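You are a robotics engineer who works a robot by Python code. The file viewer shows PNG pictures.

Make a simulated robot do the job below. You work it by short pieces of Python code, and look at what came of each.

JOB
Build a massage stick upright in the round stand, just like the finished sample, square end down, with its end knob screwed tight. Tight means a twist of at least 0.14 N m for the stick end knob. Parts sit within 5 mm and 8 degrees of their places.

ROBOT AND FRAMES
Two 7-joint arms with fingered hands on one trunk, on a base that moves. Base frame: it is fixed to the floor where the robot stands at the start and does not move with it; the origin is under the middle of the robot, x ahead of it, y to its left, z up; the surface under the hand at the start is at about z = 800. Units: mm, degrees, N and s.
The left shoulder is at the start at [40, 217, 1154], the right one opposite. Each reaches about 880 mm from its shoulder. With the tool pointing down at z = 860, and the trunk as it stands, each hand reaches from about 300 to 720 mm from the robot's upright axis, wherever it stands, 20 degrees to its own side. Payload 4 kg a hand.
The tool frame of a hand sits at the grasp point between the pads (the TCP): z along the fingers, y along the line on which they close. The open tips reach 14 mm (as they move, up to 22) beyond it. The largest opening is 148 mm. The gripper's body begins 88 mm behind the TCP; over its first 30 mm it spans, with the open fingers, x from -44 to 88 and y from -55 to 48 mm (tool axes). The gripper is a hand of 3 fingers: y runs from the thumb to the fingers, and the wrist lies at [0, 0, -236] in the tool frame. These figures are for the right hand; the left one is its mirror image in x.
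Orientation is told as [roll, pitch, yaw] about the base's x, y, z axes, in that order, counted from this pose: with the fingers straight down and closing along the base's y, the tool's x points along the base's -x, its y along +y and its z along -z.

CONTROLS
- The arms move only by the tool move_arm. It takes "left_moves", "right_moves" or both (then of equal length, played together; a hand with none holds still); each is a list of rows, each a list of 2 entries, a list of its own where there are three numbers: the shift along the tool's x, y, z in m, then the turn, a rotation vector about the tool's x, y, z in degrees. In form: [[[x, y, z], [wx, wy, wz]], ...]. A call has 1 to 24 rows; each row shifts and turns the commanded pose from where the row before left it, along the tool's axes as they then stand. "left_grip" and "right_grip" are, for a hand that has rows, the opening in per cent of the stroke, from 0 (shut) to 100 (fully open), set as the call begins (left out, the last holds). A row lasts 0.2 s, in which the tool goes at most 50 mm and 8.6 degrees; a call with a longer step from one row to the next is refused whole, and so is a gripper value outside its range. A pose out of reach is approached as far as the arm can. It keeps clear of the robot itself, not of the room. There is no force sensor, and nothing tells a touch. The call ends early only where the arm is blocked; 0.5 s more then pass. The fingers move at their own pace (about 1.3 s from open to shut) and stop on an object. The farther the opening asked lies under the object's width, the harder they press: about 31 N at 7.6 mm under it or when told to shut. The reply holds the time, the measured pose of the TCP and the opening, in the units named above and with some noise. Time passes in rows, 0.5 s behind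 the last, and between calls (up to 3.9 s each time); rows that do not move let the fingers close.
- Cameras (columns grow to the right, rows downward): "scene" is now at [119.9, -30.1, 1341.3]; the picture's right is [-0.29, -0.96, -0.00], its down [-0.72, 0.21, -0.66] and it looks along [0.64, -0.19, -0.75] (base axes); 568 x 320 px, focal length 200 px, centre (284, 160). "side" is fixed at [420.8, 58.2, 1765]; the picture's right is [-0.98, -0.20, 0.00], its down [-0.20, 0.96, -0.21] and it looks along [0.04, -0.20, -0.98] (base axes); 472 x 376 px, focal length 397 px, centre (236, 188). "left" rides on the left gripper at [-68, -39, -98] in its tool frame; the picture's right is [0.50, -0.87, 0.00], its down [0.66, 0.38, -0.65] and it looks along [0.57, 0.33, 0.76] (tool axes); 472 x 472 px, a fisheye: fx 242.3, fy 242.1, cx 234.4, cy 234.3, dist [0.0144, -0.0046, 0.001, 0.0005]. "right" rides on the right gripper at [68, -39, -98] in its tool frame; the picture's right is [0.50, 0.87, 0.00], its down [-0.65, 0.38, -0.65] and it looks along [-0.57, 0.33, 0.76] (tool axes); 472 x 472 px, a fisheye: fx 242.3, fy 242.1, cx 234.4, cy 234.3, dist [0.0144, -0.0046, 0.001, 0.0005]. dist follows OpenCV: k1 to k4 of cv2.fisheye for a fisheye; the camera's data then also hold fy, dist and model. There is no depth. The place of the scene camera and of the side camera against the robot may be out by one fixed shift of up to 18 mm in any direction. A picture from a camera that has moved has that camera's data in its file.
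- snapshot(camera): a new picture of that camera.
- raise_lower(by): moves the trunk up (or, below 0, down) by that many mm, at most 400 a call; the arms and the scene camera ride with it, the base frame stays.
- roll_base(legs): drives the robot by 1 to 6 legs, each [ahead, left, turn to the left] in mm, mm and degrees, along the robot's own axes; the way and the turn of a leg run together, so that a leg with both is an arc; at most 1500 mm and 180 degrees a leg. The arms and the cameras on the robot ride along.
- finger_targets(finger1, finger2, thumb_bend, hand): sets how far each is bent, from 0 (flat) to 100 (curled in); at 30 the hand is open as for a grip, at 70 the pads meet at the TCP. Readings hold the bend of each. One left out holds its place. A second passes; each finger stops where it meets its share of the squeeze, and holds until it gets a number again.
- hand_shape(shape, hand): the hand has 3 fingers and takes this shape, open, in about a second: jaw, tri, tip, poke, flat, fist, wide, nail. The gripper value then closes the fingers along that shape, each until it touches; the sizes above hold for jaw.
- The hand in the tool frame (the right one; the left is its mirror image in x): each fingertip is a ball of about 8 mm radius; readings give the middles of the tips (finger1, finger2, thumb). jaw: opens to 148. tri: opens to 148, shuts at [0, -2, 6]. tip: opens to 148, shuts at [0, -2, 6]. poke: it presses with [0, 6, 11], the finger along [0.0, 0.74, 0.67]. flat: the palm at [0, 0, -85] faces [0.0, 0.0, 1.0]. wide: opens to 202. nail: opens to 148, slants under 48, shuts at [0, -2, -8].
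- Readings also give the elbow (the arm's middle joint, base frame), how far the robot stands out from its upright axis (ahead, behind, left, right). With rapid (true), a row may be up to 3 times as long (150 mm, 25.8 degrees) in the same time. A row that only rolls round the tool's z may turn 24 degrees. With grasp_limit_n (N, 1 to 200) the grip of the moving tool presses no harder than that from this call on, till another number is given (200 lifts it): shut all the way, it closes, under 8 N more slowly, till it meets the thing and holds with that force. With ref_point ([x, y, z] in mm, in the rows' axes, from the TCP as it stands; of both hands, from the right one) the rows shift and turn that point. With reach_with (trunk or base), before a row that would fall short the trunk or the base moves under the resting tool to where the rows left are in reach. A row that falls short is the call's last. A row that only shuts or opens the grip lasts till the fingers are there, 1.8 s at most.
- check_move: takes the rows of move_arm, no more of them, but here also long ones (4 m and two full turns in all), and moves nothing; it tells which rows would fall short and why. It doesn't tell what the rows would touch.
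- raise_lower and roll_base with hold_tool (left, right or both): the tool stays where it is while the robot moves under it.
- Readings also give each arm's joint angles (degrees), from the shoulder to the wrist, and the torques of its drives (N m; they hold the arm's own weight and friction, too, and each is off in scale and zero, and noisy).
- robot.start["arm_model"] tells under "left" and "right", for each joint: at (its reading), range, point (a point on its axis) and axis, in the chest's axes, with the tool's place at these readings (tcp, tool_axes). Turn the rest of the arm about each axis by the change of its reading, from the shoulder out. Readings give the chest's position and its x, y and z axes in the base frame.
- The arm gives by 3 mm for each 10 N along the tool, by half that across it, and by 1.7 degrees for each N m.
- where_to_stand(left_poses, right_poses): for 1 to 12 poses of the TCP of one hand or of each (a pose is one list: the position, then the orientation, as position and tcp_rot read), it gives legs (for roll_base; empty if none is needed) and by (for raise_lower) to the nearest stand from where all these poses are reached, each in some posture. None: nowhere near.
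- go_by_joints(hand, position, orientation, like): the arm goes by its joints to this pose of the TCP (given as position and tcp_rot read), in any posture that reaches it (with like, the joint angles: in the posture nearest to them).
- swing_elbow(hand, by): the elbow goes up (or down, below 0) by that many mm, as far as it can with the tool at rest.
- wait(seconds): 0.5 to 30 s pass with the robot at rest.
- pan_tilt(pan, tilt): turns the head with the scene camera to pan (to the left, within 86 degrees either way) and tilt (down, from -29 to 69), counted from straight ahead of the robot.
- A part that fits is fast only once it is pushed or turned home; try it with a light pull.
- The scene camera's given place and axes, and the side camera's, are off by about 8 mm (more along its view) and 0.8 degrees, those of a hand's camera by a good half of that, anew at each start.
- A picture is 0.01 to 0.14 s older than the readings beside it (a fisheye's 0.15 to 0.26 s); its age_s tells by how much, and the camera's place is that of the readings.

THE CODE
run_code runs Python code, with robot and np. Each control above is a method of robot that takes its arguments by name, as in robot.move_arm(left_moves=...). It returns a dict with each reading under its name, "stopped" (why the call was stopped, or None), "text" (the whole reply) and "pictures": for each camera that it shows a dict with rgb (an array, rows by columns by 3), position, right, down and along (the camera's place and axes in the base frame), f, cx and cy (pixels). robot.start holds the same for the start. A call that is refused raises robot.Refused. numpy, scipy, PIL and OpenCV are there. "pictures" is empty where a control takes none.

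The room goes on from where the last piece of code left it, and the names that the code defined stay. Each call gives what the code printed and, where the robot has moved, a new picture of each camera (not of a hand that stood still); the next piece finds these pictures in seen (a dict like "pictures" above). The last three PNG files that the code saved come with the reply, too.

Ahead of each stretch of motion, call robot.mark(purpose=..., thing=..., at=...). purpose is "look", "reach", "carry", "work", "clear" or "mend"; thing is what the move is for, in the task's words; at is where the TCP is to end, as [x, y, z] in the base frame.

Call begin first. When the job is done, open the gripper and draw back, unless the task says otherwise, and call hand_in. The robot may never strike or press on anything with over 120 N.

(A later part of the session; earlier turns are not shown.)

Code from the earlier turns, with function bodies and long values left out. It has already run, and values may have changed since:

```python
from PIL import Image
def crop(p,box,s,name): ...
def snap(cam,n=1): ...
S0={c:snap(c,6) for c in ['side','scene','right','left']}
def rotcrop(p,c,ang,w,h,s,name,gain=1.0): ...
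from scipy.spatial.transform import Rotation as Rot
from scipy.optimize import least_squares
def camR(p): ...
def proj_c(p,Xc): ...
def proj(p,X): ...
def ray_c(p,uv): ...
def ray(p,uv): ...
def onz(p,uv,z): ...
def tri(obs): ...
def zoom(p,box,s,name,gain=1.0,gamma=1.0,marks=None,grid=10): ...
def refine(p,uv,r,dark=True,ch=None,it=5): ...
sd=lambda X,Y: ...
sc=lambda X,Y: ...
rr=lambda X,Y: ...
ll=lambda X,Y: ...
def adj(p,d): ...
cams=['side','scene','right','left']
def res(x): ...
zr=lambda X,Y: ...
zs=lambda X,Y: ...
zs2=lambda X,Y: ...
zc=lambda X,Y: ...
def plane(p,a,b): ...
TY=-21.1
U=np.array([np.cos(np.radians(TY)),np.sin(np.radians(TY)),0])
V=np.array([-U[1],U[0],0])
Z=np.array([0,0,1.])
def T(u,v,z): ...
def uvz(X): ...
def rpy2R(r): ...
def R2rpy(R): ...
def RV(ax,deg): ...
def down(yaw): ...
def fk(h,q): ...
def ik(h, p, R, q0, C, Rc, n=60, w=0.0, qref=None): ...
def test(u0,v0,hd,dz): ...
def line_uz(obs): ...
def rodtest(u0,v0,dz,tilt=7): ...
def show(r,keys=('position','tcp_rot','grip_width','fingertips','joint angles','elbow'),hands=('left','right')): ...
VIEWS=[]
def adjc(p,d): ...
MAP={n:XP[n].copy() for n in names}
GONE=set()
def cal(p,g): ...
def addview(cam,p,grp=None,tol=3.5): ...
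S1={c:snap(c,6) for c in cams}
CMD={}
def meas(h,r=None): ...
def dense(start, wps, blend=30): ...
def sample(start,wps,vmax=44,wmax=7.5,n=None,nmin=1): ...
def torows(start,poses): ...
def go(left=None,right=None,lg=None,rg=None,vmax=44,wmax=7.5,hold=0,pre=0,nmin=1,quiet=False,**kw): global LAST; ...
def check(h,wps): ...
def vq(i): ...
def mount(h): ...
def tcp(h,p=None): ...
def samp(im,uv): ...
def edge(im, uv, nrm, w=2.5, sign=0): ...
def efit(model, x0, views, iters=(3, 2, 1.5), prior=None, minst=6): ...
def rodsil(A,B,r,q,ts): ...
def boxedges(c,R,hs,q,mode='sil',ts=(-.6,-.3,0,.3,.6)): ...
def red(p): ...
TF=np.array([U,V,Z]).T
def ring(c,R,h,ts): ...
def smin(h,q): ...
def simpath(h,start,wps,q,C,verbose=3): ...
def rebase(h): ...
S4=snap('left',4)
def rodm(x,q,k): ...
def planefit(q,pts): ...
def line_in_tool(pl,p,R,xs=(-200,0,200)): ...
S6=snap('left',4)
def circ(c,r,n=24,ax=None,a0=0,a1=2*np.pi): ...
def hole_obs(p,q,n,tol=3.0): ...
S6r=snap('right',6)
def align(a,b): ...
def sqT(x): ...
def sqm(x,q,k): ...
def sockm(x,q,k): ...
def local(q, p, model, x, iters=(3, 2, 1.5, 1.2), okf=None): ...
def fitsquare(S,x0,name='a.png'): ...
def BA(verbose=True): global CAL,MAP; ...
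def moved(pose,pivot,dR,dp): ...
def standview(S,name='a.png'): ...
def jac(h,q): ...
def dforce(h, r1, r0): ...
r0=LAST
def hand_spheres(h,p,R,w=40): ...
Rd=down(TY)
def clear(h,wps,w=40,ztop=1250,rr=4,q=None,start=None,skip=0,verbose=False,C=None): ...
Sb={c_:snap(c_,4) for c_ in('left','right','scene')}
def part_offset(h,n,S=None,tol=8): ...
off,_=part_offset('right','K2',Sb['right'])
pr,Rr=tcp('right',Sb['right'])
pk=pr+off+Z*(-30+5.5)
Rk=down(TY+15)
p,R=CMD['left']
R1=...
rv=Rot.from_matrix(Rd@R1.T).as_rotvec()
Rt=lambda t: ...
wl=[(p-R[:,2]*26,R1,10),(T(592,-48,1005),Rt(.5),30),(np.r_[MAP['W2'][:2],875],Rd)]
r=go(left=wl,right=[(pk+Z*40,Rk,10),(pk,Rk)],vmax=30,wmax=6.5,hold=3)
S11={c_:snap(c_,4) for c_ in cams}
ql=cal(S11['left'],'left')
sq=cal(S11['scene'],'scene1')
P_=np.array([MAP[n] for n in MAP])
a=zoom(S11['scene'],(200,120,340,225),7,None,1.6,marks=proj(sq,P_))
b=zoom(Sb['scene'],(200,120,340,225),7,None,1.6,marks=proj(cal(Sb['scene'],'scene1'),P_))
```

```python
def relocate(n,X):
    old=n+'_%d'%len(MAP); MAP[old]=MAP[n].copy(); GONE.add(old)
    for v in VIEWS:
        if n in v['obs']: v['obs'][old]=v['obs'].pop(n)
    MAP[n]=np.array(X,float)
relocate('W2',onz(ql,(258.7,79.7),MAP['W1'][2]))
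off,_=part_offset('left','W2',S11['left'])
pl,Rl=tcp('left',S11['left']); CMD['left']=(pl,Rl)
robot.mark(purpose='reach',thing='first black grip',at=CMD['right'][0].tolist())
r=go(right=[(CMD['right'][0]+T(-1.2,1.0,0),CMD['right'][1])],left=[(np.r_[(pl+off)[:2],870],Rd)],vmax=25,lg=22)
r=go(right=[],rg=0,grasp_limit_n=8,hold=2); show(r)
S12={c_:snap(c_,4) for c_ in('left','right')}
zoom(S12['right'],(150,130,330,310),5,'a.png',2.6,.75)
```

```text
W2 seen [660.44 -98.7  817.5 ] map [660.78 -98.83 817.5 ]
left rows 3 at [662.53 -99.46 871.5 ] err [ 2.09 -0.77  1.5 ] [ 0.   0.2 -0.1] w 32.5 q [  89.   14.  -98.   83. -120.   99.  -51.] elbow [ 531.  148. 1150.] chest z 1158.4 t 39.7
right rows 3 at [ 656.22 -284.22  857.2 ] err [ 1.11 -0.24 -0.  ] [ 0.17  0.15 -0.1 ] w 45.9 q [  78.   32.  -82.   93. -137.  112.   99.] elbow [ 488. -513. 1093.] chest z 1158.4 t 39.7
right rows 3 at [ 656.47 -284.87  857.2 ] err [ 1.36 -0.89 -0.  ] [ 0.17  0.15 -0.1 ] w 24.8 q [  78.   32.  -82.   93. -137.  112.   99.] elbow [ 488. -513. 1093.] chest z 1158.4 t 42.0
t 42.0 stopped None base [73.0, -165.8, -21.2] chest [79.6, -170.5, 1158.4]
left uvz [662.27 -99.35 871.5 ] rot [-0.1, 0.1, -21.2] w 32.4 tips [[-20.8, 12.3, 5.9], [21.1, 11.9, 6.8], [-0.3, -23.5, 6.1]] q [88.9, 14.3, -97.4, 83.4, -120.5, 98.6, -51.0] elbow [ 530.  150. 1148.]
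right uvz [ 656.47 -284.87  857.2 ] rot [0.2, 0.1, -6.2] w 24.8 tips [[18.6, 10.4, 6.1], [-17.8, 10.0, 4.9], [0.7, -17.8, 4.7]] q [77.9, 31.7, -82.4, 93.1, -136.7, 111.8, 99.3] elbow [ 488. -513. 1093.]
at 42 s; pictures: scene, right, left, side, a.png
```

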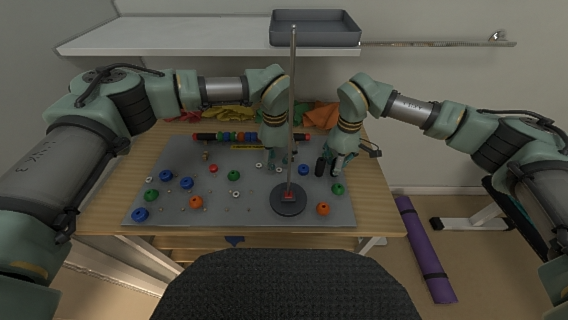

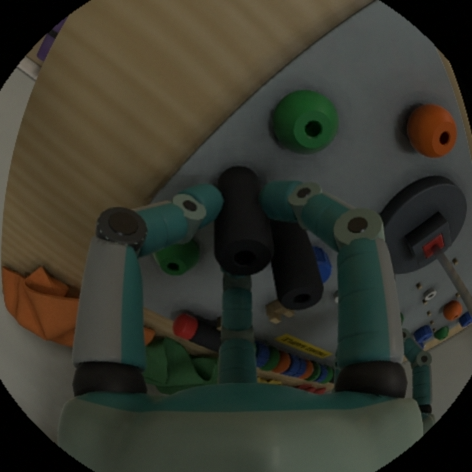

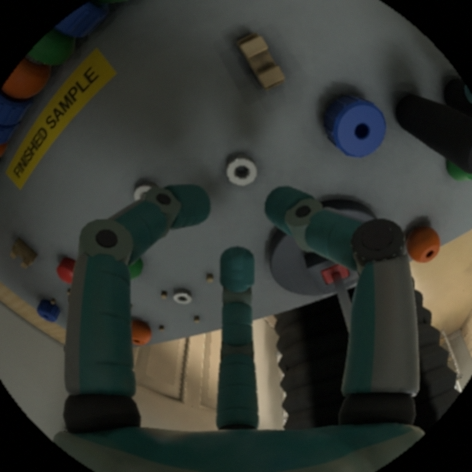

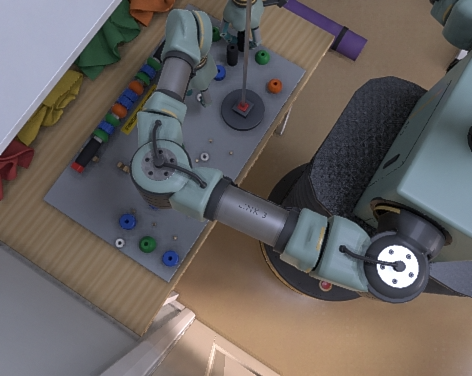

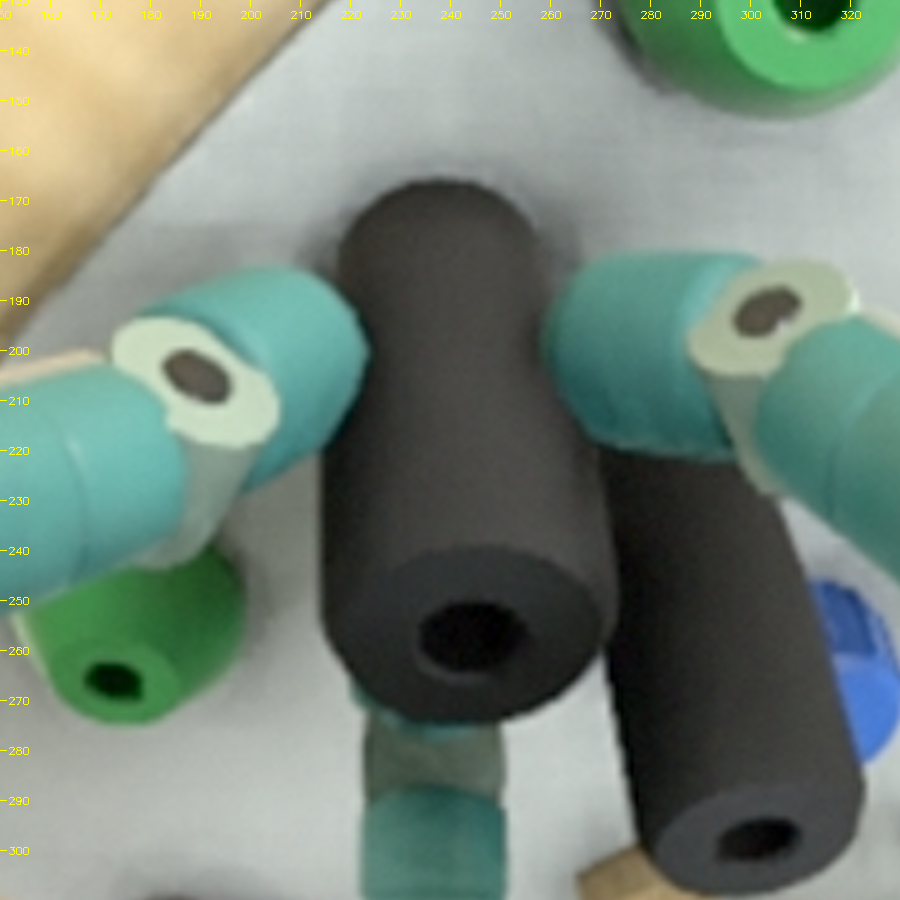

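```python
S12r=S12['right']; Pgrasp=tcp('right',S12r); GONE.add('K2')
robot.mark(purpose='carry',thing='first black grip',at=T(559.4,-135,1215).tolist())
r=robot.raise_lower(by=140,hold_tool='left'); LAST=r; show(r)
CMD['right']=(CMD['right'][0]+Z*140,CMD['right'][1])
print(uvz(meas('right')[0]-CMD['right'][0]),uvz(meas('left')[0]-CMD['left'][0]))
Rd=down(TY)
wr=[(T(630,-262,1290),down(TY+8),70),(T(559.4,-135.1,1332),Rd)]
clear('right',wr,w=25)
r=go(right=wr,vmax=40,hold=3)
S13={c_:snap(c_,6) for c_ in('right','scene','side')}
zoom(S13['right'],(170,90,310,290),5,'a.png',2.2,.8)
```

```text
t 44.7 stopped None base [73.0, -165.8, -21.2] chest [80.2, -171.1, 1297.4]
left uvz [ 661.49 -100.4   869.6 ] rot [-0.1, 0.1, -21.2] w 32.5 tips [[-20.8, 12.3, 5.9], [21.1, 11.9, 6.8], [-0.3, -23.5, 6.1]] q [74.6, 11.2, -100.6, 73.2, -126.4, 86.5, -50.1] elbow [ 521.  130. 1195.]
right uvz [ 656.99 -284.56  996.9 ] rot [0.2, 0.2, -6.2] w 24.1 tips [[18.1, 9.4, 6.1], [-17.8, 10.0, 4.9], [-0.3, -17.5, 5.6]] q [77.9, 31.7, -82.3, 93.2, -136.8, 111.9, 99.3] elbow [ 493. -513. 1232.]
[ 1.89 -0.58 -0.3 ] [ 1.05 -1.7  -0.4 ]
right {'rod': 57, 'shelf': 81, 'wall': 523, 'handle': 852} ik err 0.0 q end [ 114.   10.  -73.   85. -124.  145.  115.]
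right rows 16 at [ 561.58 -137.02 1332.3 ] err [ 2.18 -1.92  0.3 ] [ 0.4 -0.  -0.2] w 24.9 q [ 114.   11.  -73.   86. -124.  145.  116.] elbow [ 498. -388. 1459.] chest z 1299.9 t 48.0
at 48 s; pictures: scene, right, side, a.png
```

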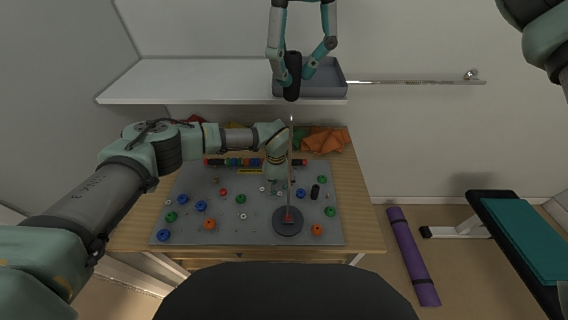

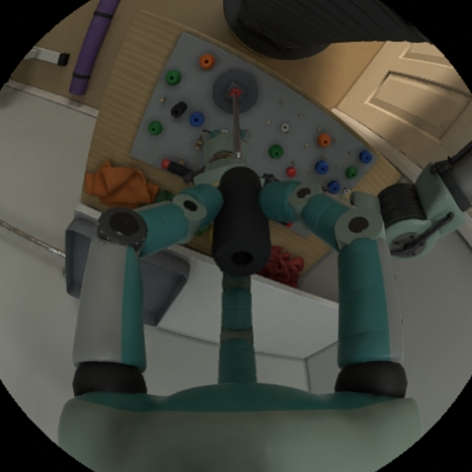

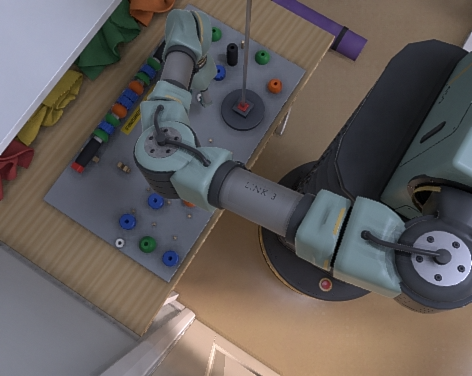

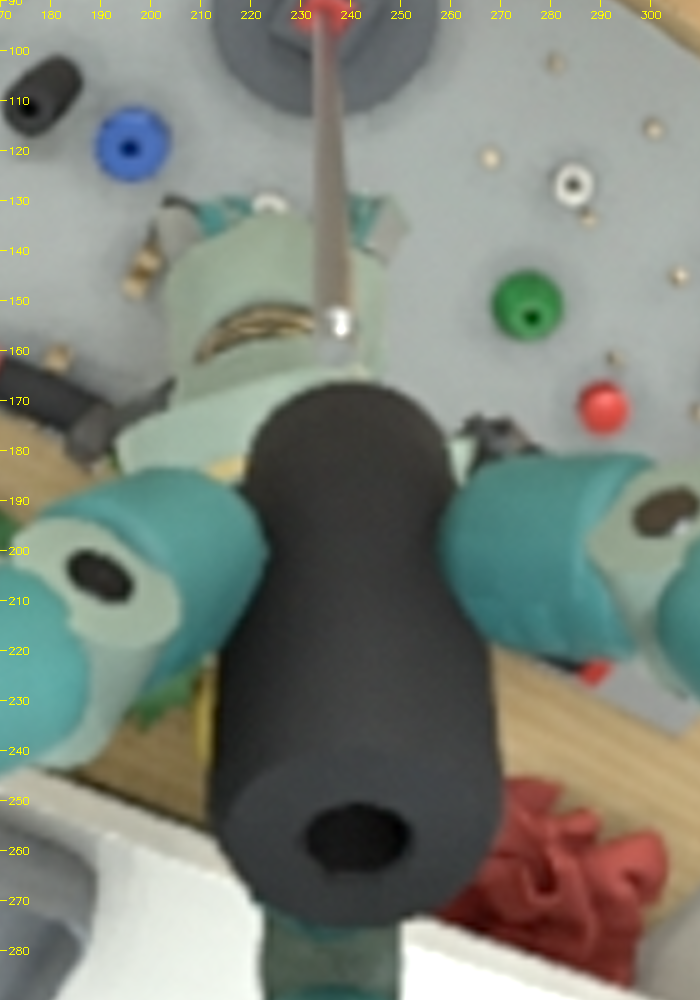

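```python
from scipy.spatial import ConvexHull
def prof_pts(pr,na=72):
    an=np.linspace(0,2*np.pi,na,endpoint=False)
    return np.concatenate([np.c_[r*np.cos(an),r*np.sin(an),np.full(na,z)] for r,z in pr])
PROF={'K':lambda a:[(a[0]+(a[1]-a[0])*np.sin(np.pi*t),a[2]*t) for t in np.linspace(0,1,13)],
      'W':lambda a:[(a[0],0),(a[0],a[1])],
      'B':lambda a:[(a[0]-a[2],0),(a[0],a[2]),(a[0],a[1]-a[2]),(a[0]-a[2],a[1])],
      'G':lambda a:[(a[0],0),(a[0],a[1]),((a[0]+a[2])/2+a[4],(a[1]+a[3])/2),(a[2],a[3])],
      'O':lambda a:[(a[0]+(a[1]-a[0])*np.sin(np.pi*t)**a[3],a[2]*t) for t in np.linspace(0,1,17)]}
PAR={'K':[12.2,13.3,72.],'W':[9,8.],'B':[17.5,22,2.],'G':[18.5,5,9.5,20,1.],'O':[10,17.5,28,.8]}
def cls(im,t):
    R_,G_,B_=im[...,0],im[...,1],im[...,2]; mx=im.max(-1); mn=im.min(-1)
    return dict(K=(mx<62)&(mx-mn<9),W=(mx-mn<0.16*mx+3)&(mx>70),B=B_>1.35*G_,G=(G_>1.25*B_)&(G_>1.3*R_),O=(R_>1.45*G_)&(G_>1.15*B_),R=(R_>1.7*G_))[t]
def finger(im): return (im[...,1]>1.25*im[...,0])&(im[...,2]>0.8*im[...,1])&(im[...,2]<1.15*im[...,1])
def hullsamp(q,X,step=2.0):
    uv=proj(q,X); h=ConvexHull(uv).vertices; a=h; b=np.roll(h,-1); L=np.linalg.norm(uv[b]-uv[a],axis=1); c=np.r_[0,np.cumsum(L)]
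    s=np.linspace(0,c[-1],int(np.clip(c[-1]/step,24,110)),endpoint=False); k=np.searchsorted(c,s,side='right')-1; f=(s-c[k])/L[k]
    t=(uv[b]-uv[a])[k]/L[k][:,None]; n=np.c_[t[:,1],-t[:,0]]; P=uv[a[k]]*(1-f[:,None])+uv[b[k]]*f[:,None]
    if ((P-P.mean(0))*n).sum()<0: n=-n
    return a[k],b[k],f,P,n
def rfit(t,place,x0,views,prior,iters=(4,3,2,1.5,1.2),hole=True):
    # place(x,k) -> origin, axes, profile; views: (q,S); outline plus the rim of the bore
    x=np.array(x0,float)
    for w in iters:
        D=[]
        for k,(q,S) in enumerate(views):
            o,A,pr=place(x,k); X=o+prof_pts(pr)@A.T; a,b,f,P,n=hullsamp(q,X); im=S['rgbf']
            ww=w if S.get('model')=='fisheye' else min(w,2)
            e,st=edge(im,P,n,ww); d_=2.2 if S.get('model')=='fisheye' else 1.6
            ok=(st>4)&cls(samp(im,e-d_*n),t)&~finger(samp(im,e+d_*n))
            if t!='W': ok&=~cls(samp(im,e+d_*n),t)
            H=None
            if hole and S.get('model')=='fisheye':
                top=max(pr,key=lambda z:z[1]*np.sign(A[2,2]))[1]; Xh,Th=circ(o+A[:,2]*top,HR,24,A); uv=proj(q,Xh); nn=proj(q,Xh+.05*Th)-uv; nn=np.c_[nn[:,1],-nn[:,0]]; nn/=np.linalg.norm(nn,axis=1)[:,None]
                nn*=np.sign(((uv-uv.mean(0))*nn).sum()); eh,sh=edge(im.max(2),uv,nn,min(ww,3),1); H=(eh,nn,(sh>1.5)&~finger(samp(im,eh+2*nn))&~finger(samp(im,eh-2*nn)))
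            D.append((a,b,f,e,n,ok,H))
        def res(y):
            out=[]
            for k,(q,S) in enumerate(views):
                a,b,f,e,n,ok,H=D[k]; o,A,pr=place(y,k); L=prof_pts(pr); P=proj(q,o+L[a]@A.T)*(1-f[:,None])+proj(q,o+L[b]@A.T)*f[:,None]
                out.append(((P-e)*n).sum(1)*ok)
                if H is not None:
                    top=max(pr,key=lambda z:z[1]*np.sign(A[2,2]))[1]; out.append(((proj(q,circ(o+A[:,2]*top,HR,24,A)[0])-H[0])*H[1]).sum(1)*H[2])
            return np.concatenate(out+[0.4*(y-np.array(x0))/np.array(prior)])
        s=least_squares(res,x,loss='cauchy',f_scale=.5,max_nfev=12); x=s.x
    marks=[]
    for k,(q,S) in enumerate(views):
        o,A,pr=place(x,k); a,b,f,P,n=hullsamp(q,o+prof_pts(pr)@A.T); ok=D[k][5]
        top=max(pr,key=lambda z:z[1]*np.sign(A[2,2]))[1]
        marks.append(np.r_[P[ok] if len(ok)==len(P) else P,proj(q,circ(o+A[:,2]*top,HR,16,A)[0])])
    f=s.fun[s.fun!=0]; return x,float(np.median(np.abs(f))),marks
HR=4.6
def tiles(views,marks,name,size=400,gain=2.0,pad=6):
    ims=[]
    for (q,S),m in zip(views,marks):
        c=(m.max(0)+m.min(0))/2; w=(m.max(0)-m.min(0)).max()/2+pad
        ims.append(zoom(S,(c[0]-w,c[1]-w,c[0]+w,c[1]+w),(size/2+1)/w,None,gain,.8,marks=m,grid=0)[:size,:size])
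    im=np.hstack(ims)
    if name: Image.fromarray(im).save(name)
    return im
MATZ=MAP['W1'][2]-8
def shape(t,items,prior):
    views=[(q,S) for q,S,n in items]; m=len(PAR[t])
    def place(x,k):
        pr=PROF[t](x[:m]); X=MAP[items[k][2]]; return np.r_[X[:2]+x[m+2*k:m+2*k+2],X[2]-pr[-1][1]],np.eye(3),pr
    x,e,mk=rfit(t,place,np.r_[PAR[t],np.zeros(2*len(items))],views,np.r_[prior,np.ones(2*len(items))*2]); print(t,x,e); PAR[t]=list(x[:m]); return tiles(views,mk,None,390)
qa=cal(S11['right'],'right'); qb=vq(10); ql=cal(S12['left'],'left'); q9=vq(9); q8=vq(8)
i1=shape('K',[(qa,S11['right'],'K2'),(qb,S6r,'K2'),(qb,S6r,'K1'),(vq(4),S1['left'],'K1')],[2,2,2])
i2=shape('G',[(qa,S11['right'],'G3'),(qb,S6r,'G3'),(q8,S4,'G2'),(q9,S6,'G2')],[2,4,2,1,2])
i3=shape('B',[(ql,S12['left'],'B4'),(vq(3),S0['left'],'B1'),(vq(4),S1['left'],'B4'),(cal(Sb['left'],'left'),Sb['left'],'B4')],[2,1,1])
i4=shape('O',[(qa,S11['right'],'O2'),(qb,S6r,'O2'),(ql,S12['left'],'O2'),(vq(2),S0['right'],'O2')],[2,2,1,.3])
i5=shape('W',[(ql,S12['left'],'W2'),(q8,S4,'W1'),(cal(S11['left'],'left'),S11['left'],'W3'),(q9,S6,'W3')],[2,1])
Image.fromarray(np.vstack([i1,i2,i3])).save('a.png'); Image.fromarray(np.vstack([i4,i5])).save('b.png')
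```

```text
K [12.38 14.65 71.51 -0.89 -0.49  0.    0.05 -0.11 -0.3   0.04 -0.15] 0.1792769652330238
G [19.93  6.4  11.28 18.19 -0.39 -0.21 -0.18  0.18 -0.04  0.15 -0.    0.09 -0.01] 0.14072529193390138
B [18.05 21.05  1.51 -0.08  0.6  -0.54  0.02 -0.2   0.03  0.87  1.42] 0.1998880989506035
code41:10: RuntimeWarning: divide by zero encountered in scalar power
  'O':lambda a:[(a[0]+(a[1]-a[0])*np.sin(np.pi*t)**a[3],a[2]*t) for t in np.linspace(0,1,17)]}
code41:5: RuntimeWarning: invalid value encountered in multiply
  return np.concatenate([np.c_[r*np.cos(an),r*np.sin(an),np.full(na,z)] for r,z in pr])
code41:41: RuntimeWarning: invalid value encountered in matmul
  a,b,f,e,n,ok,H=D[k]; o,A,pr=place(y,k); L=prof_pts(pr); P=proj(q,o+L[a]@A.T)*(1-f[:,None])+proj(q,o+L[b]@A.T)*f[:,None]
O [11.74 18.55 27.25  0.65 -0.12 -0.26  0.11  0.02 -0.57  0.37  0.07  0.14] 0.1335281781633877
W [ 9.82 -0.34 -1.47 -0.01 -0.07  0.02 -0.4  -0.8   0.03 -0.18] 0.18940756686527543
at 48 s; pictures: a.png, b.png
```

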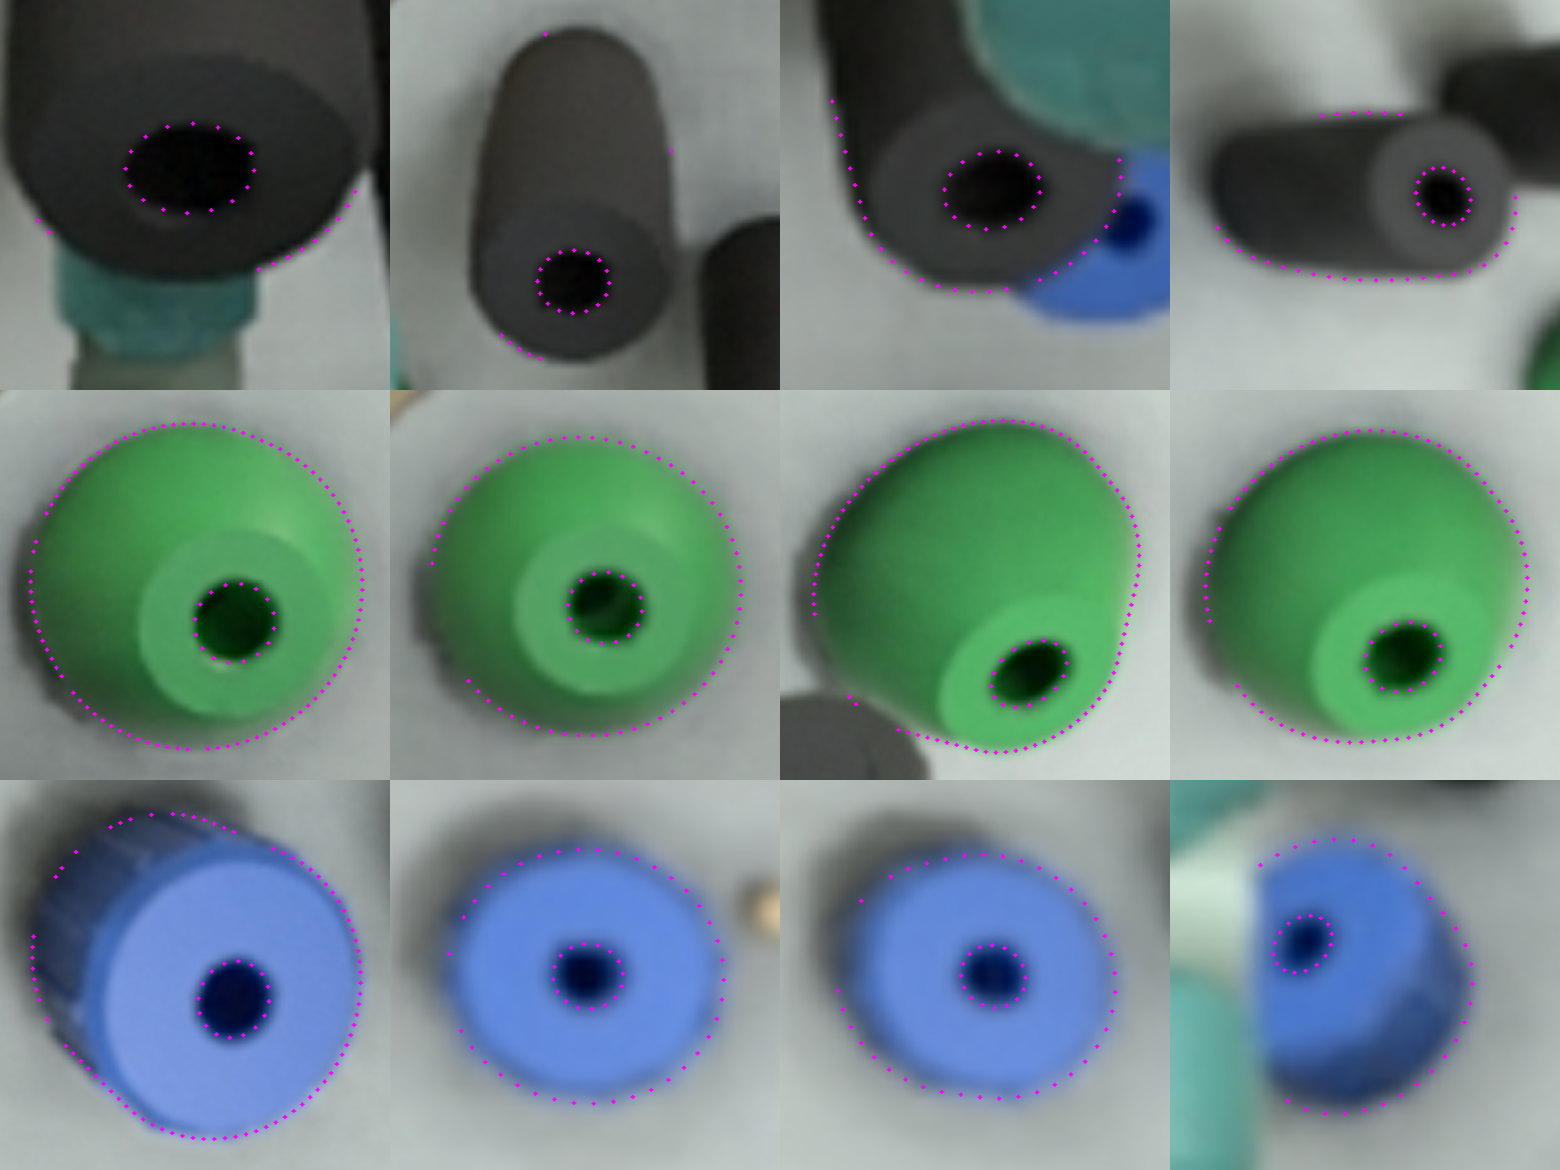

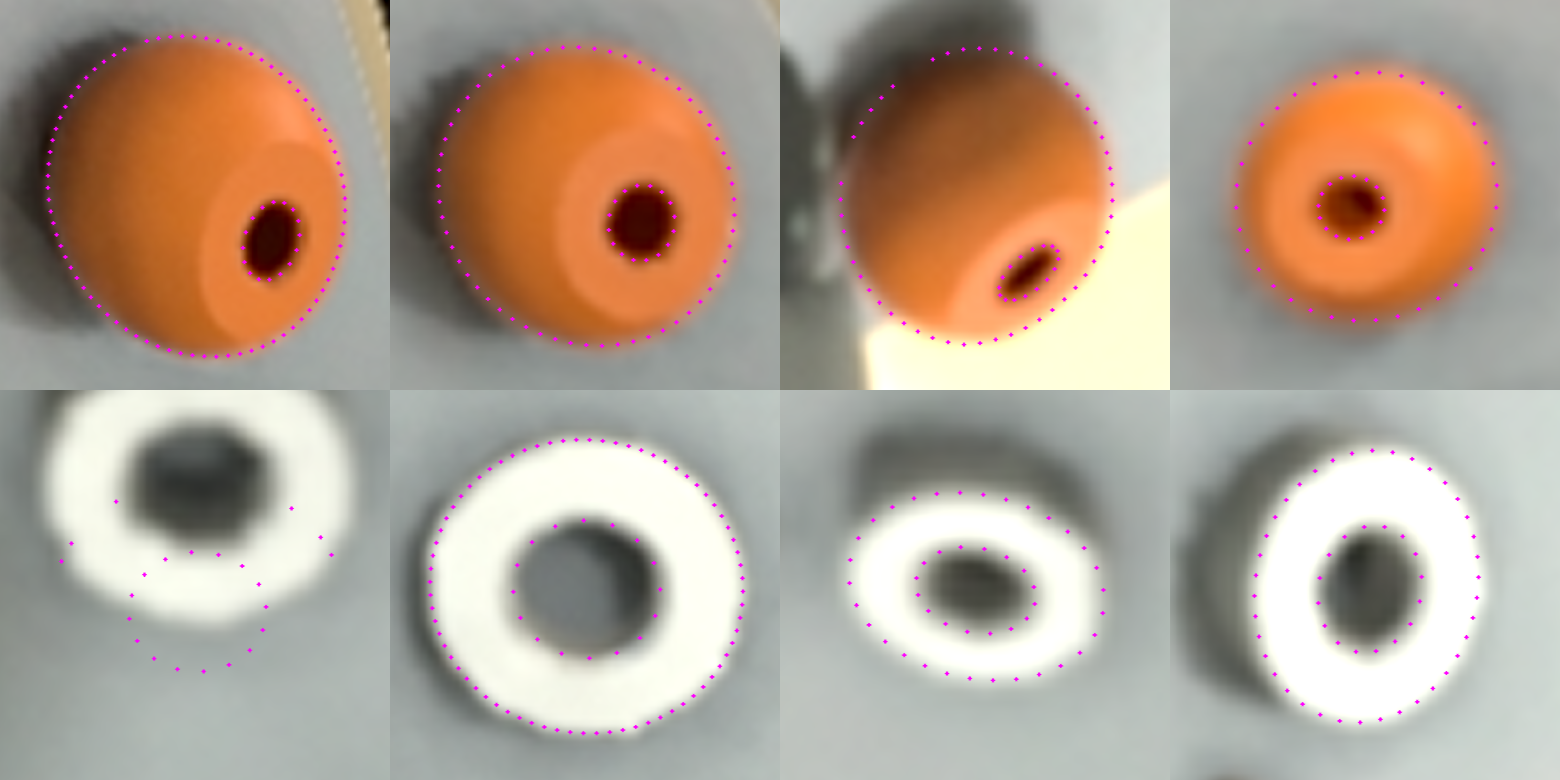

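```python
ql=cal(S12['left'],'left'); u2=refine(S12['left'],(241,171),8)
print('W2',tri([(cal(S11['left'],'left'),(258.7,79.7)),(ql,u2)])[0]@TF,uvz(onz(ql,u2,817.5)),uvz(MAP['W2']))
PAR['W']=[9.8,0.3]
_cls=cls
def rfit(t,place,x0,views,prior,iters=(4,3,2,1.5,1.2),hole=True):
    x=np.array(x0,float)
    for w in iters:
        D=[]
        for k,(q,S) in enumerate(views):
            o,A,pr=place(x,k); X=o+prof_pts(pr)@A.T; a,b,f,P,n=hullsamp(q,X); im=S['rgbf']; fish=S.get('model')=='fisheye'
            ww=w if fish else min(w,2); d_=2.2 if fish else 1.6
            if t=='K': e,st=edge(im.mean(2),P,n,ww,1)
            elif t=='W': e,st=edge(im.mean(2),P,n,ww,-1)
            else: e,st=edge(im,P,n,ww)
            i_,o_=samp(im,e-d_*n),samp(im,e+d_*n)
            if t=='K': ok=(st>3)&(np.ptp(i_,axis=1)<9)&(i_.mean(1)<0.75*o_.mean(1))
            elif t=='W': ok=(st>4)&cls(i_,t)&(i_.mean(1)>1.12*o_.mean(1))
            else: ok=(st>4)&cls(i_,t)&~cls(o_,t)
            ok&=~finger(o_)
            H=None
            if hole and fish:
                top=max(pr,key=lambda z:z[1]*np.sign(A[2,2]))[1]; Xh,Th=circ(o+A[:,2]*top,HR,24,A); uv=proj(q,Xh); nn=proj(q,Xh+.05*Th)-uv; nn=np.c_[nn[:,1],-nn[:,0]]; nn/=np.linalg.norm(nn,axis=1)[:,None]
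                nn*=np.sign(((uv-uv.mean(0))*nn).sum()); eh,sh=edge(im.max(2),uv,nn,min(ww,3),1); H=(eh,nn,(sh>1.5)&~finger(samp(im,eh+2*nn))&~finger(samp(im,eh-2*nn)))
            D.append((a,b,f,e,n,ok,H))
        def res(y):
            out=[]
            for k,(q,S) in enumerate(views):
                a,b,f,e,n,ok,H=D[k]; o,A,pr=place(y,k); L=prof_pts(pr); P=proj(q,o+L[a]@A.T)*(1-f[:,None])+proj(q,o+L[b]@A.T)*f[:,None]
                out.append(((P-e)*n).sum(1)*ok)
                if H is not None:
                    top=max(pr,key=lambda z:z[1]*np.sign(A[2,2]))[1]; out.append(((proj(q,circ(o+A[:,2]*top,HR,24,A)[0])-H[0])*H[1]).sum(1)*H[2])
            return np.concatenate(out+[0.4*(y-np.array(x0))/np.array(prior)])
        s=least_squares(res,x,loss='cauchy',f_scale=.5,max_nfev=12); x=s.x
    marks=[]
    for k,(q,S) in enumerate(views):
        o,A,pr=place(x,k); a,b,f,e,n,ok,H=D[k]; L=prof_pts(pr); P=proj(q,o+L[a]@A.T)*(1-f[:,None])+proj(q,o+L[b]@A.T)*f[:,None]
        top=max(pr,key=lambda z:z[1]*np.sign(A[2,2]))[1]
        marks.append(np.r_[P[ok],proj(q,circ(o+A[:,2]*top,HR,16,A)[0])])
    f=s.fun[s.fun!=0]; rfit.sd=np.sqrt(np.diag(np.linalg.inv(s.jac.T@s.jac)))*.5; return x,float(np.median(np.abs(f))),marks
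PROF['O']=lambda a:[(a[0]+(a[1]-a[0])*abs(np.sin(np.pi*t))**abs(a[3]),a[2]*t) for t in np.linspace(0,1,17)]
PAR['K']=[12.4,13.8,72]
i1=shape('K',[(qa,S11['right'],'K2'),(qb,S6r,'K2'),(qb,S6r,'K1'),(vq(4),S1['left'],'K1')],[2,2,2])
# the grip in the hand at the moment of gripping, then now
qg=cal(S12r,'right'); pg_,Rg_=Pgrasp
def tilt(a,b): return Rot.from_rotvec(np.radians(a*U+b*V)).as_matrix()
pl_=lambda x,k:(T(*x[:3]),tilt(x[3],x[4]),PROF['K'](PAR['K']))
x,e,mk=rfit('K',pl_,np.r_[uvz(MAP['K2'])[:2],MAP['K2'][2]-PAR['K'][2],0,0],[(qg,S12r)],[3,3,.3,2,2]); print('at grasp',x,e,rfit.sd); inh=Rg_.T@(T(*x[:3])-pg_); print(inh)
qr=cal(S13['right'],'right'); qs_=cal(S13['scene'],'scene1'); p,R=tcp('right',S13['right'])
o0=uvz(p+R@inh)
x,e,mk=rfit('K',pl_,np.r_[o0,0,0],[(qr,S13['right'])],[3,3,.7,3,3]); print('now',x,e,rfit.sd,'pred',o0); XK=x
i2=tiles([(qr,S13['right'])],mk,None,780)
cc=proj(qs_,T(*x[:3]))[0]; print(cc)
i3=zoom(S13['scene'],(272,70,311,135),12,None,1.8,.9,marks=proj(qs_,np.r_[circ(T(*x[:3]),12.4,16)[0],T(*x[:3])+np.outer(np.arange(0,60,10),-Z)]),grid=5)
i4=zoom(S13['right'],(225,135,251,178),18.2,None,2.0,1,grid=5)
Image.fromarray(i1).save('a.png'); Image.fromarray(np.hstack([i2,i3[:780],i4[:780]])).save('b.png')
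```

```text
W2 [658.61 -99.75 797.03] [ 667.5  -104.08  817.5 ] [660.78 -98.83 817.5 ]
K [12.84 14.64 68.99 -0.93 -0.59 -0.34 -0.32 -0.26 -0.46  0.33 -0.  ] 0.22476162038640707
at grasp [ 656.59 -283.51  814.44   -1.33   -0.81] 0.26689927299596244 [0.26 0.22 0.44 0.25 0.29]
[-0.25  0.46 43.4 ]
now [ 560.68 -136.43 1291.51    0.72   -0.4 ] 0.2367623417380596 [0.2  0.22 0.36 0.21 0.24] pred [ 561.65 -137.43 1289.91]
[292.64  95.16]
at 48 s; pictures: a.png, b.png
```

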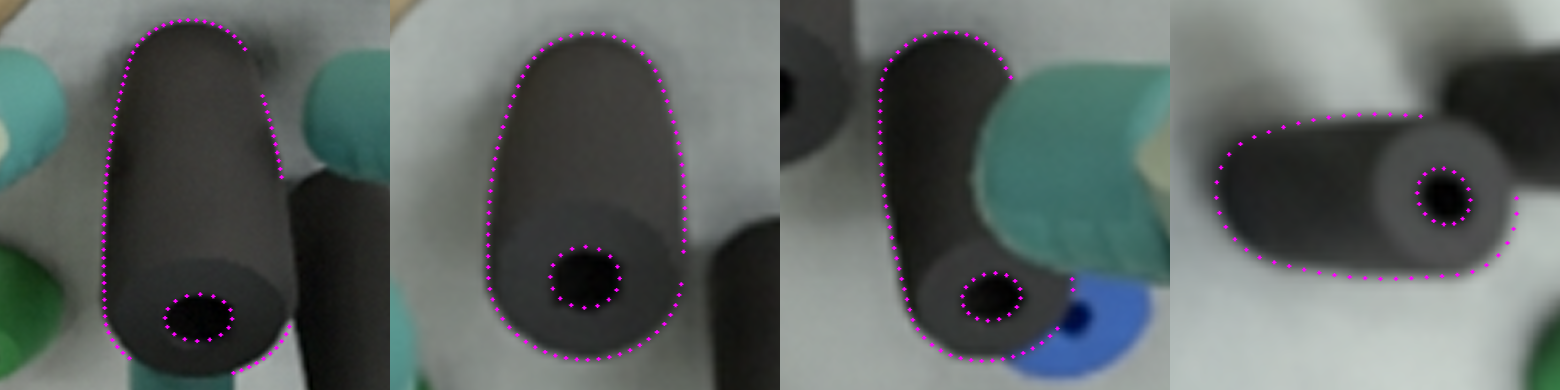

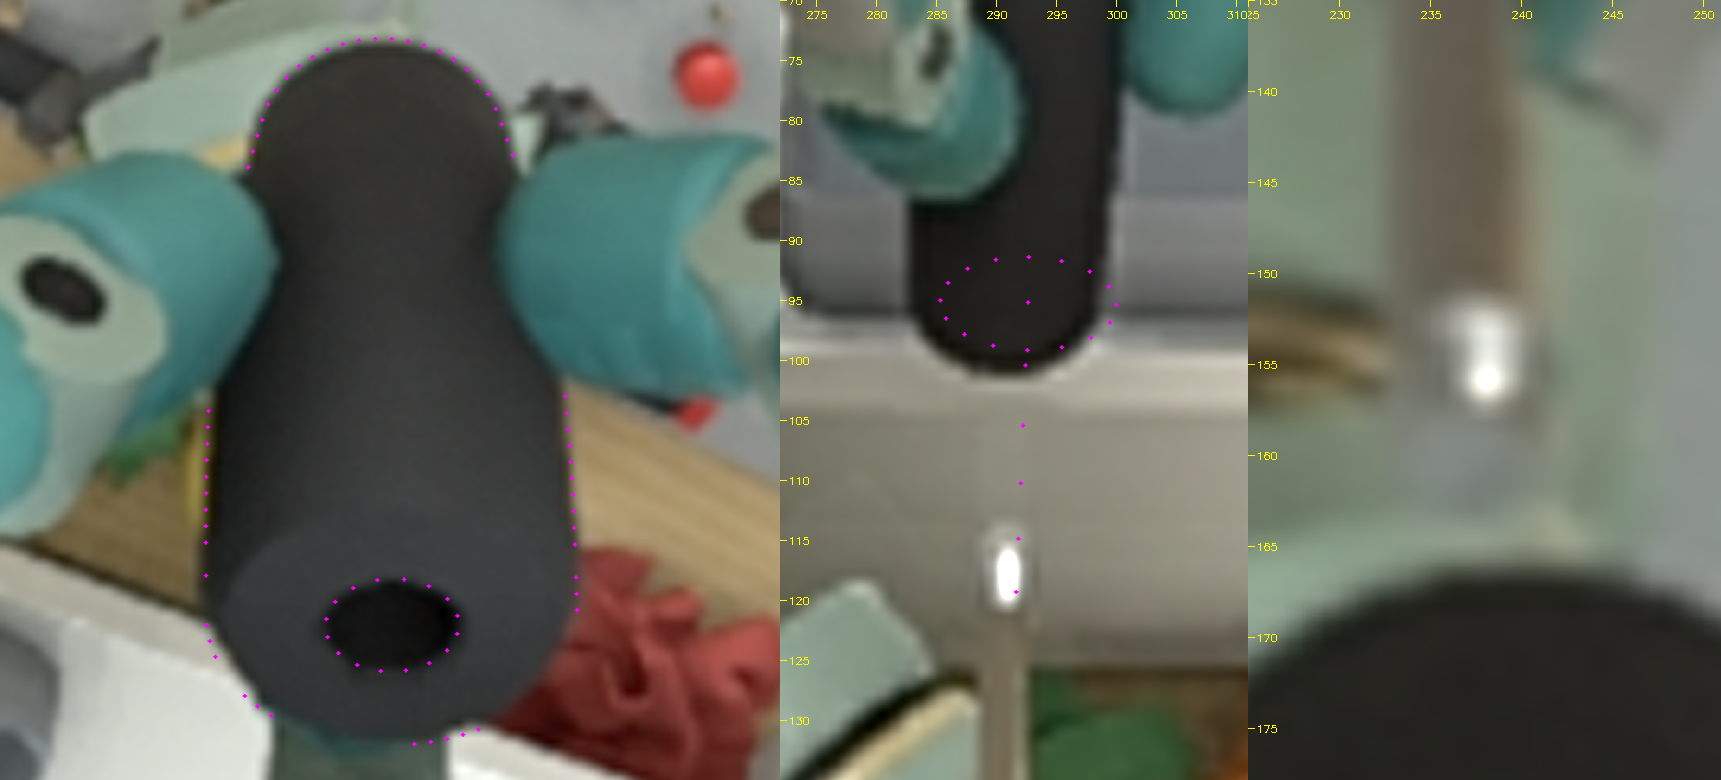

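```python
MAP['W2']=onz(ql,u2,MAP['W1'][2])
def lock_scene(t,o,A,pr,Ss):
    q0=cal(Ss,'scene1'); Rq=camR(q0); 
    x,e,mk=rfit(t,lambda x,k:(o+Rq[:,0]*x[0]+Rq[:,1]*x[1],A,pr),[0,0],[(q0,Ss)],[5,5],iters=(2,2,2,1.5,1.2),hole=False)
    q=dict(q0); q['position']=q0['position']-Rq[:,0]*x[0]-Rq[:,1]*x[1]; print('scene shift',x,e); return q,mk[0]
o,A,pr=pl_(XK,0)
qs2,mk2=lock_scene('K',o,A,pr,S13['scene'])
def rodcentre(S,q,P,dzs,r=4.0):
    # centre of the rod across the picture, at depths dzs under point P
    im=S['rgbf']; out=[]
    for dz in dzs:
        X=P-Z*dz; n3=np.cross(Z,X-q['position']); n3/=np.linalg.norm(n3)
        uv=proj(q,np.array([X+r*n3,X-r*n3])); n=(uv[0]-uv[1]); L=np.linalg.norm(n); n/=L
        e,st=edge(im,uv,np.array([n,-n]),min(L*.4,2.5)); out.append(((e.mean(0)-uv.mean(0))@n*2*r/L,(e[0]-e[1])@n*2*r/L,st.min()))
    return np.array(out),n3
TIP,e=tri([(qr,(237.0,160.3)),(qs2,(290.8,115.0))]); print('tip',uvz(TIP),e,'grip bottom - tip',uvz(o-TIP))
for q_,S_ in((qr,S13['right']),(qs2,S13['scene'])):
    c_,n3=rodcentre(S_,q_,TIP,np.arange(12,130,10)); print(uvz(n3),c_.T)
a=zoom(S13['scene'],(272,70,311,135),12,None,1.8,.9,marks=np.r_[mk2,proj(qs2,circ(TIP,3,10)[0]),proj(qs2,circ(TIP-Z*12,4,10)[0])],grid=5)
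b=zoom(S13['right'],(225,135,251,178),18.2,None,2.0,1,marks=np.r_[proj(qr,circ(TIP,3,10)[0]),proj(qr,circ(TIP-Z*30,4,10)[0])],grid=5)
Image.fromarray(np.hstack([a[:780],b[:780]])).save('a.png')
```

```text
scene shift [-3.61  2.56] 0.14624349041580958
tip [ 560.83 -137.98 1254.22] [array([-0.07, -0.08]), array([-0.04, -0.02])] grip bottom - tip [-0.14  1.55 37.29]
[-0.53  0.85  0.  ] [[-1.61  0.05 -0.27 -0.14 -0.43  1.59 -0.67  1.47  0.58  0.08 -0.06 -0.15]
 [ 7.76  5.74  6.68  6.82  6.05 10.21  8.84  9.96  8.71  7.62  7.39  7.42]
 [15.67  7.17 14.17 12.16 10.49  0.    8.18  9.42 12.63 17.48 18.87 18.05]]
[0.03 1.   0.  ] [[-0.54 -1.78 -0.29 -0.77 -0.9   1.62 -0.66  0.09  1.26  0.7   0.52  1.38]
 [ 2.86  4.54  8.38  8.13  8.51  9.86  6.52  8.57 11.25  6.46  6.5  12.48]
 [69.57  0.   37.86 39.03 29.39  0.   14.74  6.5  45.05 15.68 23.9   0.  ]]
at 48 s; pictures: a.png
```

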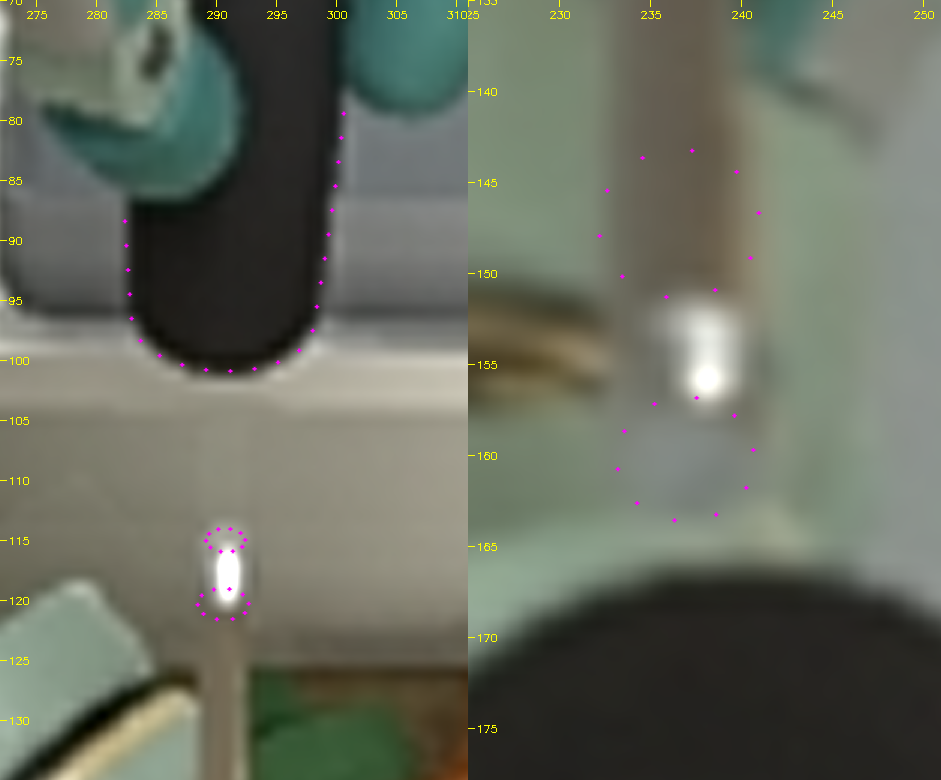

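```python
tg=moved(CMD['right'],o,tilt(-XK[3]*.7,-XK[4]*.7),(TIP-o)*np.array([1,1,0])-Z*31)
r=go(right=[tg],vmax=14,hold=3)
S14={c_:snap(c_,6) for c_ in('right','scene')}
qr=cal(S14['right'],'right'); p2,R2=tcp('right',S14['right']); print('moved',uvz(p2-p))
x,e,mk=rfit('K',pl_,np.r_[uvz(p2+R2@R.T@(o-p)),0,0],[(qr,S14['right'])],[3,3,.5,3,3]); print('now',x,e)
o2,A2,pr=pl_(x,0); qs2,mk2=lock_scene('K',o2,A2,pr,S14['scene'])
c_,n3=rodcentre(S14['right'],qr,TIP,np.arange(30,200,15)); print(uvz(n3),c_.T)
a=zoom(S14['scene'],(272,85,311,150),12,None,1.8,.9,marks=np.r_[mk2,proj(qs2,circ(TIP,3,10)[0]),proj(qs2,circ(TIP-Z*20,4,10)[0])],grid=5)
b=zoom(S14['right'],(205,100,275,190),8.7,None,2.0,1,marks=proj(qr,o2+np.outer(np.arange(0,300,20),-Z)),grid=5)
Image.fromarray(np.hstack([a[:780],b[:780]])).save('a.png')
```

```text
right rows 6 at [ 561.33 -137.22 1303.9 ] err [ 1.6  -0.92  2.91] [ 0.3   0.22 -0.2 ] w 24.9 q [ 110.   12.  -72.   90. -125.  143.  119.] elbow [ 508. -391. 1437.] chest z 1299.9 t 49.3
moved [ -2.25  -0.14 -30.93]
now [ 557.91 -136.81 1260.69    0.4     0.14] 0.2820951748934593
scene shift [-1.94 -0.29] 0.15523248808992596
[-0.51  0.86  0.  ] [[ 1.58  0.37  2.37  2.25 -0.43  2.33  2.85  2.89  3.05  3.12  3.17  0.73]
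 [ 8.91 11.32  7.83  7.34  4.29  9.05  7.8   7.77  7.82  7.84  7.82 12.3 ]
 [ 5.39  0.    0.    0.    4.91  0.    0.    0.    0.    0.    0.    6.1 ]]
at 49 s; pictures: scene, right, side, a.png
```

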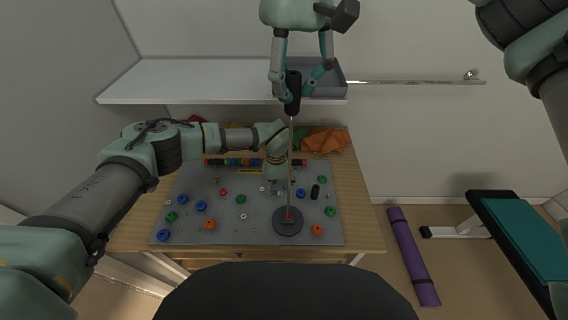

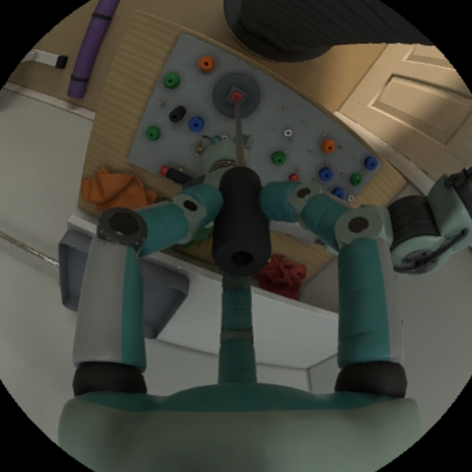

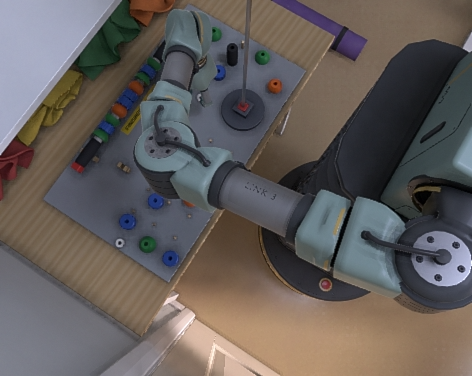

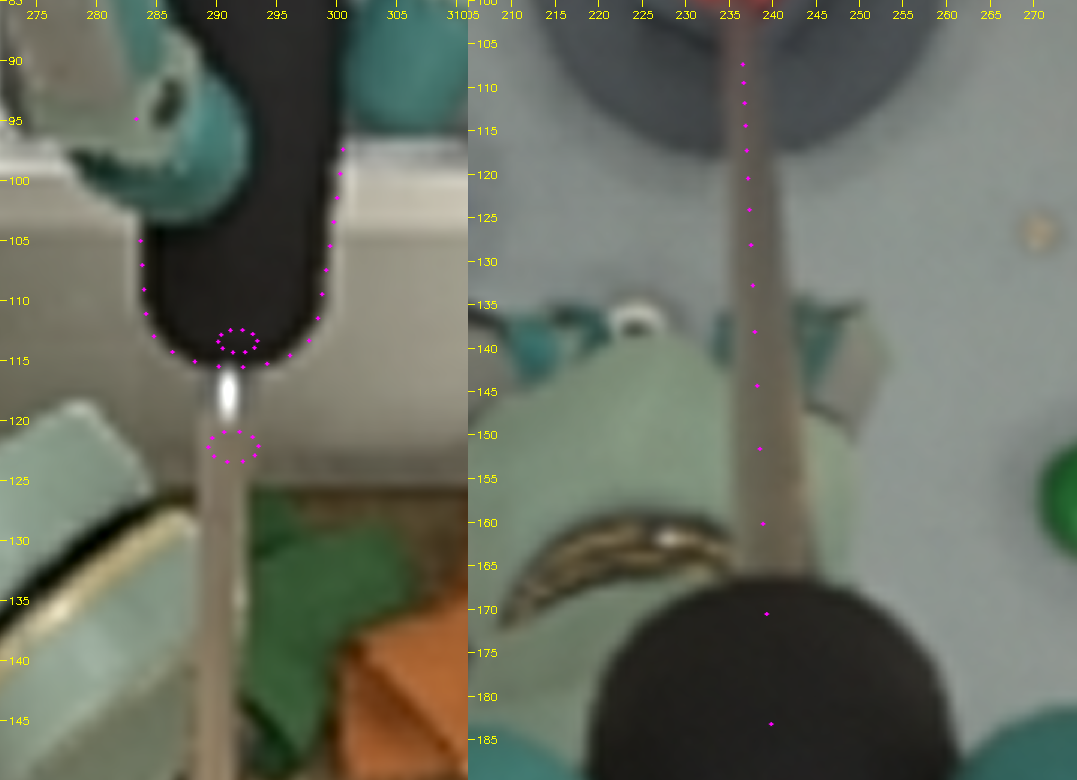

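```python
r0=LAST; p_,R_=CMD['right']
r=go(right=[(p_+T(-0.3,0.7,-2),R_,0),(p_+T(-0.3,0.7,-24),R_)],vmax=4,hold=2); print(dforce('right',r,r0))
S15={c_:snap(c_,3) for c_ in('right','scene')}
a=zoom(S15['scene'],(265,80,320,160),9.75,None,1.8,.9,grid=5)
b=zoom(S15['right'],(180,90,300,290),3.9,None,2.0,1); c=zoom(S14['right'],(180,90,300,290),3.9,None,2.0,1)
Image.fromarray(np.hstack([a[:779],b[:779],c[:779]])).save('a.png')
```

```text
right rows 10 at [ 561.99 -136.97 1278.8 ] err [ 2.55 -1.37  1.81] [ 0.3   0.22 -0.2 ] w 24.1 q [ 107.   12.  -72.   93. -126.  142.  122.] elbow [ 515. -392. 1417.] chest z 1299.9 t 51.4
(array([-0.25,  1.77,  0.55]), array([ 0.45, -0.82,  0.06, -0.1 ,  0.  ,  0.  , -0.05]))
at 51 s; pictures: scene, right, side, a.png
```

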